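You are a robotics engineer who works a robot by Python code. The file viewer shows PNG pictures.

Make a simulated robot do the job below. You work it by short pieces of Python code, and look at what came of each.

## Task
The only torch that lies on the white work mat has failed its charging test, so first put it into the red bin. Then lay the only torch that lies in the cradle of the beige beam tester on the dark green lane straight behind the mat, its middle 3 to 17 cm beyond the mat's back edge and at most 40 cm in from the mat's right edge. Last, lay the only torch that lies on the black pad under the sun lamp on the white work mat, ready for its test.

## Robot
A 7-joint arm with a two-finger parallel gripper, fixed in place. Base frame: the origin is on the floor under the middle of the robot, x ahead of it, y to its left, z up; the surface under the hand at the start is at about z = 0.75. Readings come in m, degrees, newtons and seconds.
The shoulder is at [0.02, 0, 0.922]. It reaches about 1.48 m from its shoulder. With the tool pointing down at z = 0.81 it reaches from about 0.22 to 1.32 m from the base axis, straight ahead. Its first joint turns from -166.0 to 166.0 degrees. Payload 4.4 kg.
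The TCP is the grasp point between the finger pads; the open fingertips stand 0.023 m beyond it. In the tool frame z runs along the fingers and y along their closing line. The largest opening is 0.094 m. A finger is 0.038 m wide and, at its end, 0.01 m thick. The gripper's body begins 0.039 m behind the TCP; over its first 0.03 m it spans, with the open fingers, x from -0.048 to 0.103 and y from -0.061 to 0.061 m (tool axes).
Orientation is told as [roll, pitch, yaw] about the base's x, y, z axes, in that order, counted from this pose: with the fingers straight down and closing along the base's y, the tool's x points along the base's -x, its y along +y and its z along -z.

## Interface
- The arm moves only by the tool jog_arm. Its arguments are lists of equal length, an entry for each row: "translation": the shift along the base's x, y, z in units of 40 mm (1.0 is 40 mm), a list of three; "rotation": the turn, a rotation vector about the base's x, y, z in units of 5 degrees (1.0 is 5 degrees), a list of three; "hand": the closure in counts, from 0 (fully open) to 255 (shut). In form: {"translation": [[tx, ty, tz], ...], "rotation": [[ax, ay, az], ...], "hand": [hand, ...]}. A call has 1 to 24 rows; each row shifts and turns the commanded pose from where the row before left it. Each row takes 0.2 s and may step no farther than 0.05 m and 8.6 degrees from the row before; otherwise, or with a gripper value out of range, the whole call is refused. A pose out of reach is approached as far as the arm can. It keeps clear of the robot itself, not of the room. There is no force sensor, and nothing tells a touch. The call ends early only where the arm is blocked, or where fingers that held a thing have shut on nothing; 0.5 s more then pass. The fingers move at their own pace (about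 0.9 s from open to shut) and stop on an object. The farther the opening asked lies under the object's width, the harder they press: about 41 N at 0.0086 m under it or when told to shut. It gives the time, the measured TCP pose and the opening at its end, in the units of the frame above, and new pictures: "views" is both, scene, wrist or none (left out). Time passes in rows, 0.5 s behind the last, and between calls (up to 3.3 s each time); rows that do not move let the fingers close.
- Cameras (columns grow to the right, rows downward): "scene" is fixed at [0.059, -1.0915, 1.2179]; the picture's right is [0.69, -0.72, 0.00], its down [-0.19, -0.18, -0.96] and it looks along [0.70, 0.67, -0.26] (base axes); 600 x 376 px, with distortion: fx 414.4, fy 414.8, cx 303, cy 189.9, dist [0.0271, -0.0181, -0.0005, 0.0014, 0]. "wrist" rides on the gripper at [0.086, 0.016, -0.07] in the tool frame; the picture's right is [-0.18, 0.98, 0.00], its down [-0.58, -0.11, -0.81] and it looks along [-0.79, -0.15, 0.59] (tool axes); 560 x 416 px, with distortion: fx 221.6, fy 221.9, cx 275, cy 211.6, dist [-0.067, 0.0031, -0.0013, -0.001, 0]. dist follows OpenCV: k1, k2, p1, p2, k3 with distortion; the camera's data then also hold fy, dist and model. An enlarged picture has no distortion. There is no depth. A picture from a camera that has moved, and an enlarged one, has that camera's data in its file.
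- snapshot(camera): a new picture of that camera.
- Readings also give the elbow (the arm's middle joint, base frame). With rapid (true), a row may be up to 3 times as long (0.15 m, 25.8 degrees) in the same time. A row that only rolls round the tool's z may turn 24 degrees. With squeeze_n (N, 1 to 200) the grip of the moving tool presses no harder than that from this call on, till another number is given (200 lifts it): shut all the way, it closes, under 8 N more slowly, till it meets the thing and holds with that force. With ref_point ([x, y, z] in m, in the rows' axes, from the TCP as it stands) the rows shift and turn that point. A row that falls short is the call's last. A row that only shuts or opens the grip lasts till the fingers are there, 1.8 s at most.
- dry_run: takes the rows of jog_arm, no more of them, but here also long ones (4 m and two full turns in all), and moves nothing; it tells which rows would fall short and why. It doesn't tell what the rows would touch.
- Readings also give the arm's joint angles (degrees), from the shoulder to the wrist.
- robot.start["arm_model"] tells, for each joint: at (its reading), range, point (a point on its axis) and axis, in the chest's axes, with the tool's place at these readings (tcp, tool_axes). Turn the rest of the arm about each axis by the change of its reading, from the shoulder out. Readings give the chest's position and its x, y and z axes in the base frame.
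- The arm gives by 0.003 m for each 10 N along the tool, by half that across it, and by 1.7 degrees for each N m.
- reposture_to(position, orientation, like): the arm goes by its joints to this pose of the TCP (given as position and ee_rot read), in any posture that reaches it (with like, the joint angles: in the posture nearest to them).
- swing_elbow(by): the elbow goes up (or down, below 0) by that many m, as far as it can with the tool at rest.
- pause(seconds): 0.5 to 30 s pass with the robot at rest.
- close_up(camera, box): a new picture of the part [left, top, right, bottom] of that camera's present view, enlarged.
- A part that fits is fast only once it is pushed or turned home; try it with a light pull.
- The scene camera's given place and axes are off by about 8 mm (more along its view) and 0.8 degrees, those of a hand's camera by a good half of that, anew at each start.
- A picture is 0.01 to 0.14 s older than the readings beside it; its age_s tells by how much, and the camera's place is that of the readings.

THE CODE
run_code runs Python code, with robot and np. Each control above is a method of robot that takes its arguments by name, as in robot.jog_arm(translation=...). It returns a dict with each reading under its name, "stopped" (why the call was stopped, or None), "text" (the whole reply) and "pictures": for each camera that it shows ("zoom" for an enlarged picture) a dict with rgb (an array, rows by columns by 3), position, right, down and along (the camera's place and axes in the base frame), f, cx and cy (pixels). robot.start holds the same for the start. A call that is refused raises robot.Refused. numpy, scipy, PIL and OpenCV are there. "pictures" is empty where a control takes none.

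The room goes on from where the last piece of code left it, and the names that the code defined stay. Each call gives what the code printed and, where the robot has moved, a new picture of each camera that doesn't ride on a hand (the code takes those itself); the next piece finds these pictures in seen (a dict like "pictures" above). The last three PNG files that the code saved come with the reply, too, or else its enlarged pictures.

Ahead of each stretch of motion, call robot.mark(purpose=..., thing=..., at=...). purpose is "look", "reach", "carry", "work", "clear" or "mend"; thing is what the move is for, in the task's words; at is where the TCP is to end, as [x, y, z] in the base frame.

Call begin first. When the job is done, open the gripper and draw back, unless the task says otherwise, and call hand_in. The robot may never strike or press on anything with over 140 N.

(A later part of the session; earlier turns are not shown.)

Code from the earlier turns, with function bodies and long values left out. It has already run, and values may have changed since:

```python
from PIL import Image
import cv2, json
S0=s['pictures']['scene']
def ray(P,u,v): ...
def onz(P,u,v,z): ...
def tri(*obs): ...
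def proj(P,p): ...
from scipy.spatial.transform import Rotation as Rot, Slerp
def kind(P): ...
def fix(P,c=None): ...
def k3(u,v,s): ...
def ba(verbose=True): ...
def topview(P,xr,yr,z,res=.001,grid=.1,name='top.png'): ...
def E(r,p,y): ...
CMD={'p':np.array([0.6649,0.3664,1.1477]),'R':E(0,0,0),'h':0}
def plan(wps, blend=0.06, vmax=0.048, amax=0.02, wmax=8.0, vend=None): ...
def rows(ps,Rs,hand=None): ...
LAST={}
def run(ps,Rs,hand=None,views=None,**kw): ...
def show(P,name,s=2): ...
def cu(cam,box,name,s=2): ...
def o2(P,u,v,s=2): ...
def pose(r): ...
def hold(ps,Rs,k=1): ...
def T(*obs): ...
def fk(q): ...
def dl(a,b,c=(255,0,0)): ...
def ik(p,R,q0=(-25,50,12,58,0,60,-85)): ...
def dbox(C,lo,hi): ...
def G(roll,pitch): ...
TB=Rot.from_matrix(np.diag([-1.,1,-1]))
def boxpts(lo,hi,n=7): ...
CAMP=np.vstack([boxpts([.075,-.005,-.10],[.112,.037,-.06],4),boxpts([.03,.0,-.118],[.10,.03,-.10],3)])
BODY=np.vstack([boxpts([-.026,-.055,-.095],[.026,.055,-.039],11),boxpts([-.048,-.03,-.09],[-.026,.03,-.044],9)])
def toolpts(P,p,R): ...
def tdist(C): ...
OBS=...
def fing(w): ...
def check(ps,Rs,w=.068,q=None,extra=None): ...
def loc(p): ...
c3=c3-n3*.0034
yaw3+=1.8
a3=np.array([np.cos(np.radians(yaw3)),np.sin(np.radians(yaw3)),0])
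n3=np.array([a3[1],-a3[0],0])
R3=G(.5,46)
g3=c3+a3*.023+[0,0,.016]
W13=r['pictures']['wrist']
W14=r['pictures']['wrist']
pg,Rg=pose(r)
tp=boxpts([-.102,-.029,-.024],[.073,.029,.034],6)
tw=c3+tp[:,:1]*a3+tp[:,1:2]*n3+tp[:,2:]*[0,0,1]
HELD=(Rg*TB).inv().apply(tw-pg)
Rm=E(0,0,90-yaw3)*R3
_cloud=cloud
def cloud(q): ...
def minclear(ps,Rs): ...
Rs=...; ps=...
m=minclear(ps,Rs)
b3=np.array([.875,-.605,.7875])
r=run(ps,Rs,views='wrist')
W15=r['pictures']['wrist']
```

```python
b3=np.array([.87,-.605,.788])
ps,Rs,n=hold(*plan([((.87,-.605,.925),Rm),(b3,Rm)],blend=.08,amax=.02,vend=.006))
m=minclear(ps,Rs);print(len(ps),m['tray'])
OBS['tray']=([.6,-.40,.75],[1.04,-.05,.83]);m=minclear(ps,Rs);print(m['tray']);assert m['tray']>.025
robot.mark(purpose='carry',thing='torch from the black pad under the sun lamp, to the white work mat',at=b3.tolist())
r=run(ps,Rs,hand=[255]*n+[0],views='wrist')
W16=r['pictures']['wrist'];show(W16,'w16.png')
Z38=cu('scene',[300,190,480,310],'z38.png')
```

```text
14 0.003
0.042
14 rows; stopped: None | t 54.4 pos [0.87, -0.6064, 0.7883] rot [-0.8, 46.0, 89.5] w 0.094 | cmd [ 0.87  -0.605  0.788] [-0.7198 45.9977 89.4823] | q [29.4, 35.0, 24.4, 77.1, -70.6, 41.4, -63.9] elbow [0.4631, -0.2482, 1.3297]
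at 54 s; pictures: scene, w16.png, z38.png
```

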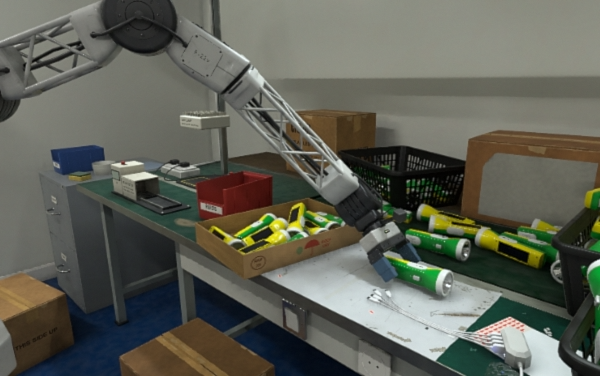

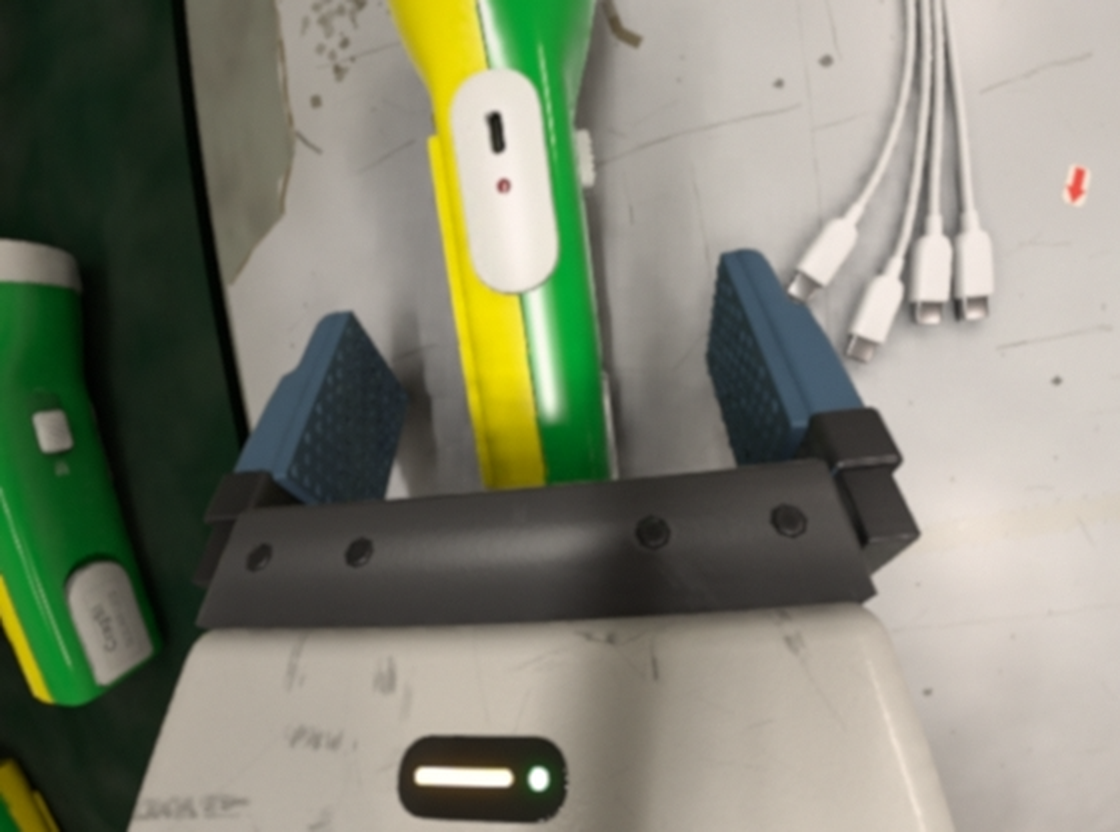

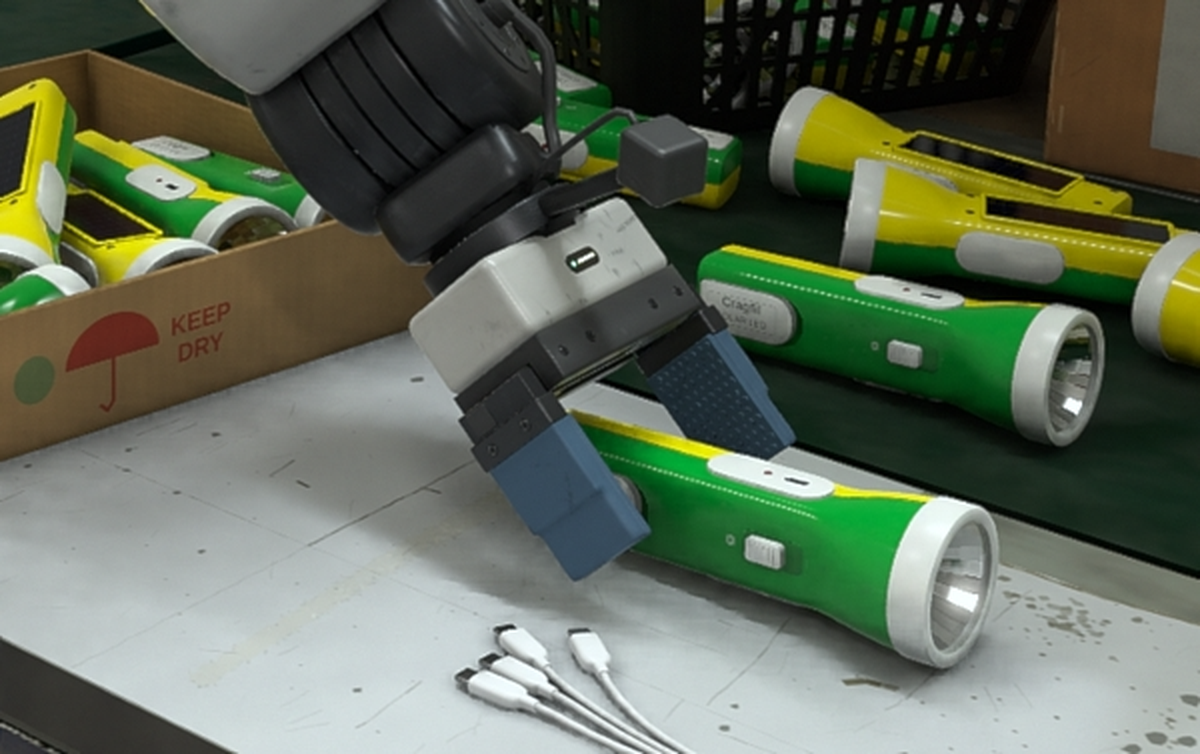

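```python
e=np.array([.865,-.56,.99])
robot.mark(purpose='clear',thing='torch on the white work mat',at=e.tolist())
ps,Rs=plan([(e,Rm)],amax=.016)
r=run(ps,Rs,views='both')
W17=r['pictures']['wrist'];show(W17,'w17.png');S1=r['pictures']['scene']
d=np.abs(cv2.GaussianBlur(S1['rgb'],(3,3),0).astype(int)-cv2.GaussianBlur(S0['rgb'],(3,3),0)).clip(0,85)*3
Image.fromarray(d.astype(np.uint8)).resize((1200,752)).save('diff.png')
Z39=cu('scene',[100,140,250,225],'z39.png')
print('lane torch LED',onz(fix(Z38),*k3(907,288,2),.797),'mat torch LED',onz(fix(Z38),*k3(767,473,2),.797))
```

```text
7 rows; stopped: None | t 56.3 pos [0.8638, -0.5598, 0.9875] rot [-0.8, 45.9, 89.5] w 0.094 | cmd [ 0.865 -0.56   0.99 ] [-0.7198 45.9977 89.4823] | q [27.2, 25.1, 19.1, 81.8, -60.1, 47.3, -76.5] elbow [0.3881, -0.1898, 1.4388]
lane torch LED [ 1.0696 -0.6075  0.797 ] mat torch LED [ 0.8637 -0.6567  0.797 ]
at 56 s; pictures: scene, w17.png, diff.png, z39.png
```

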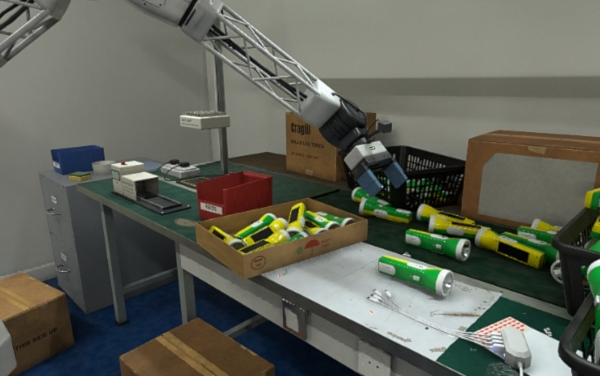

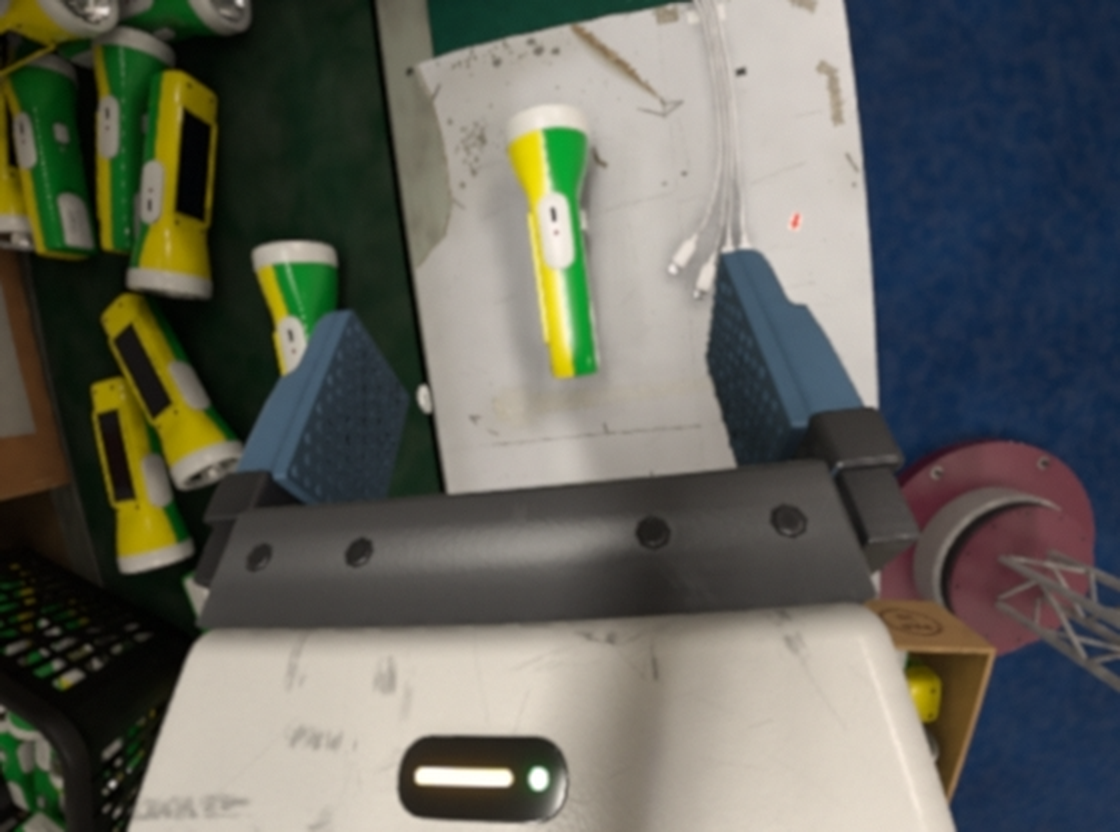

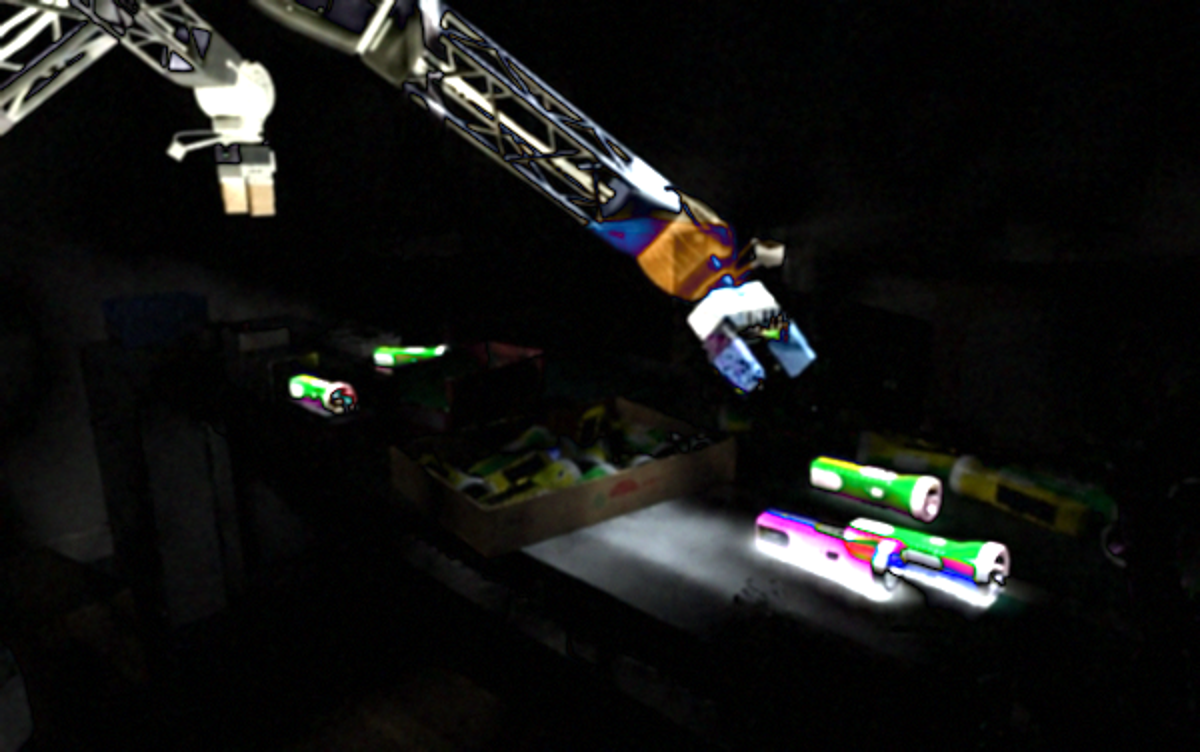

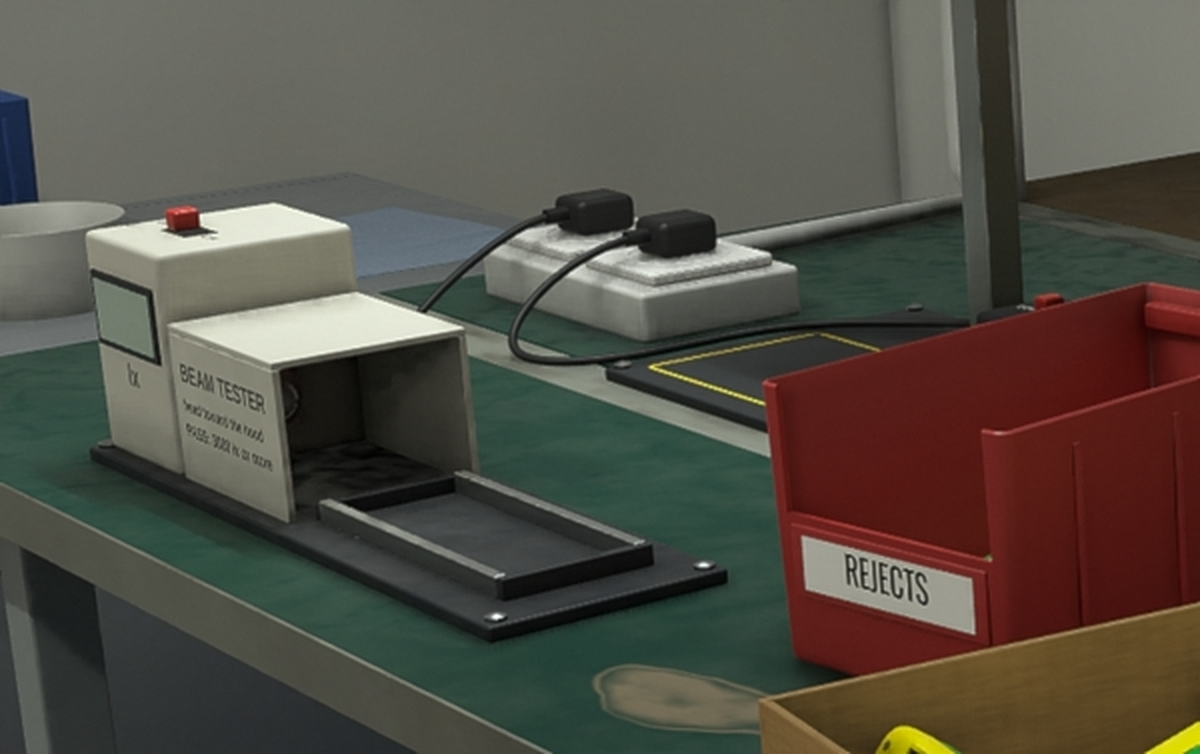

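Request:
hand_in()

```text
Handed in.
```

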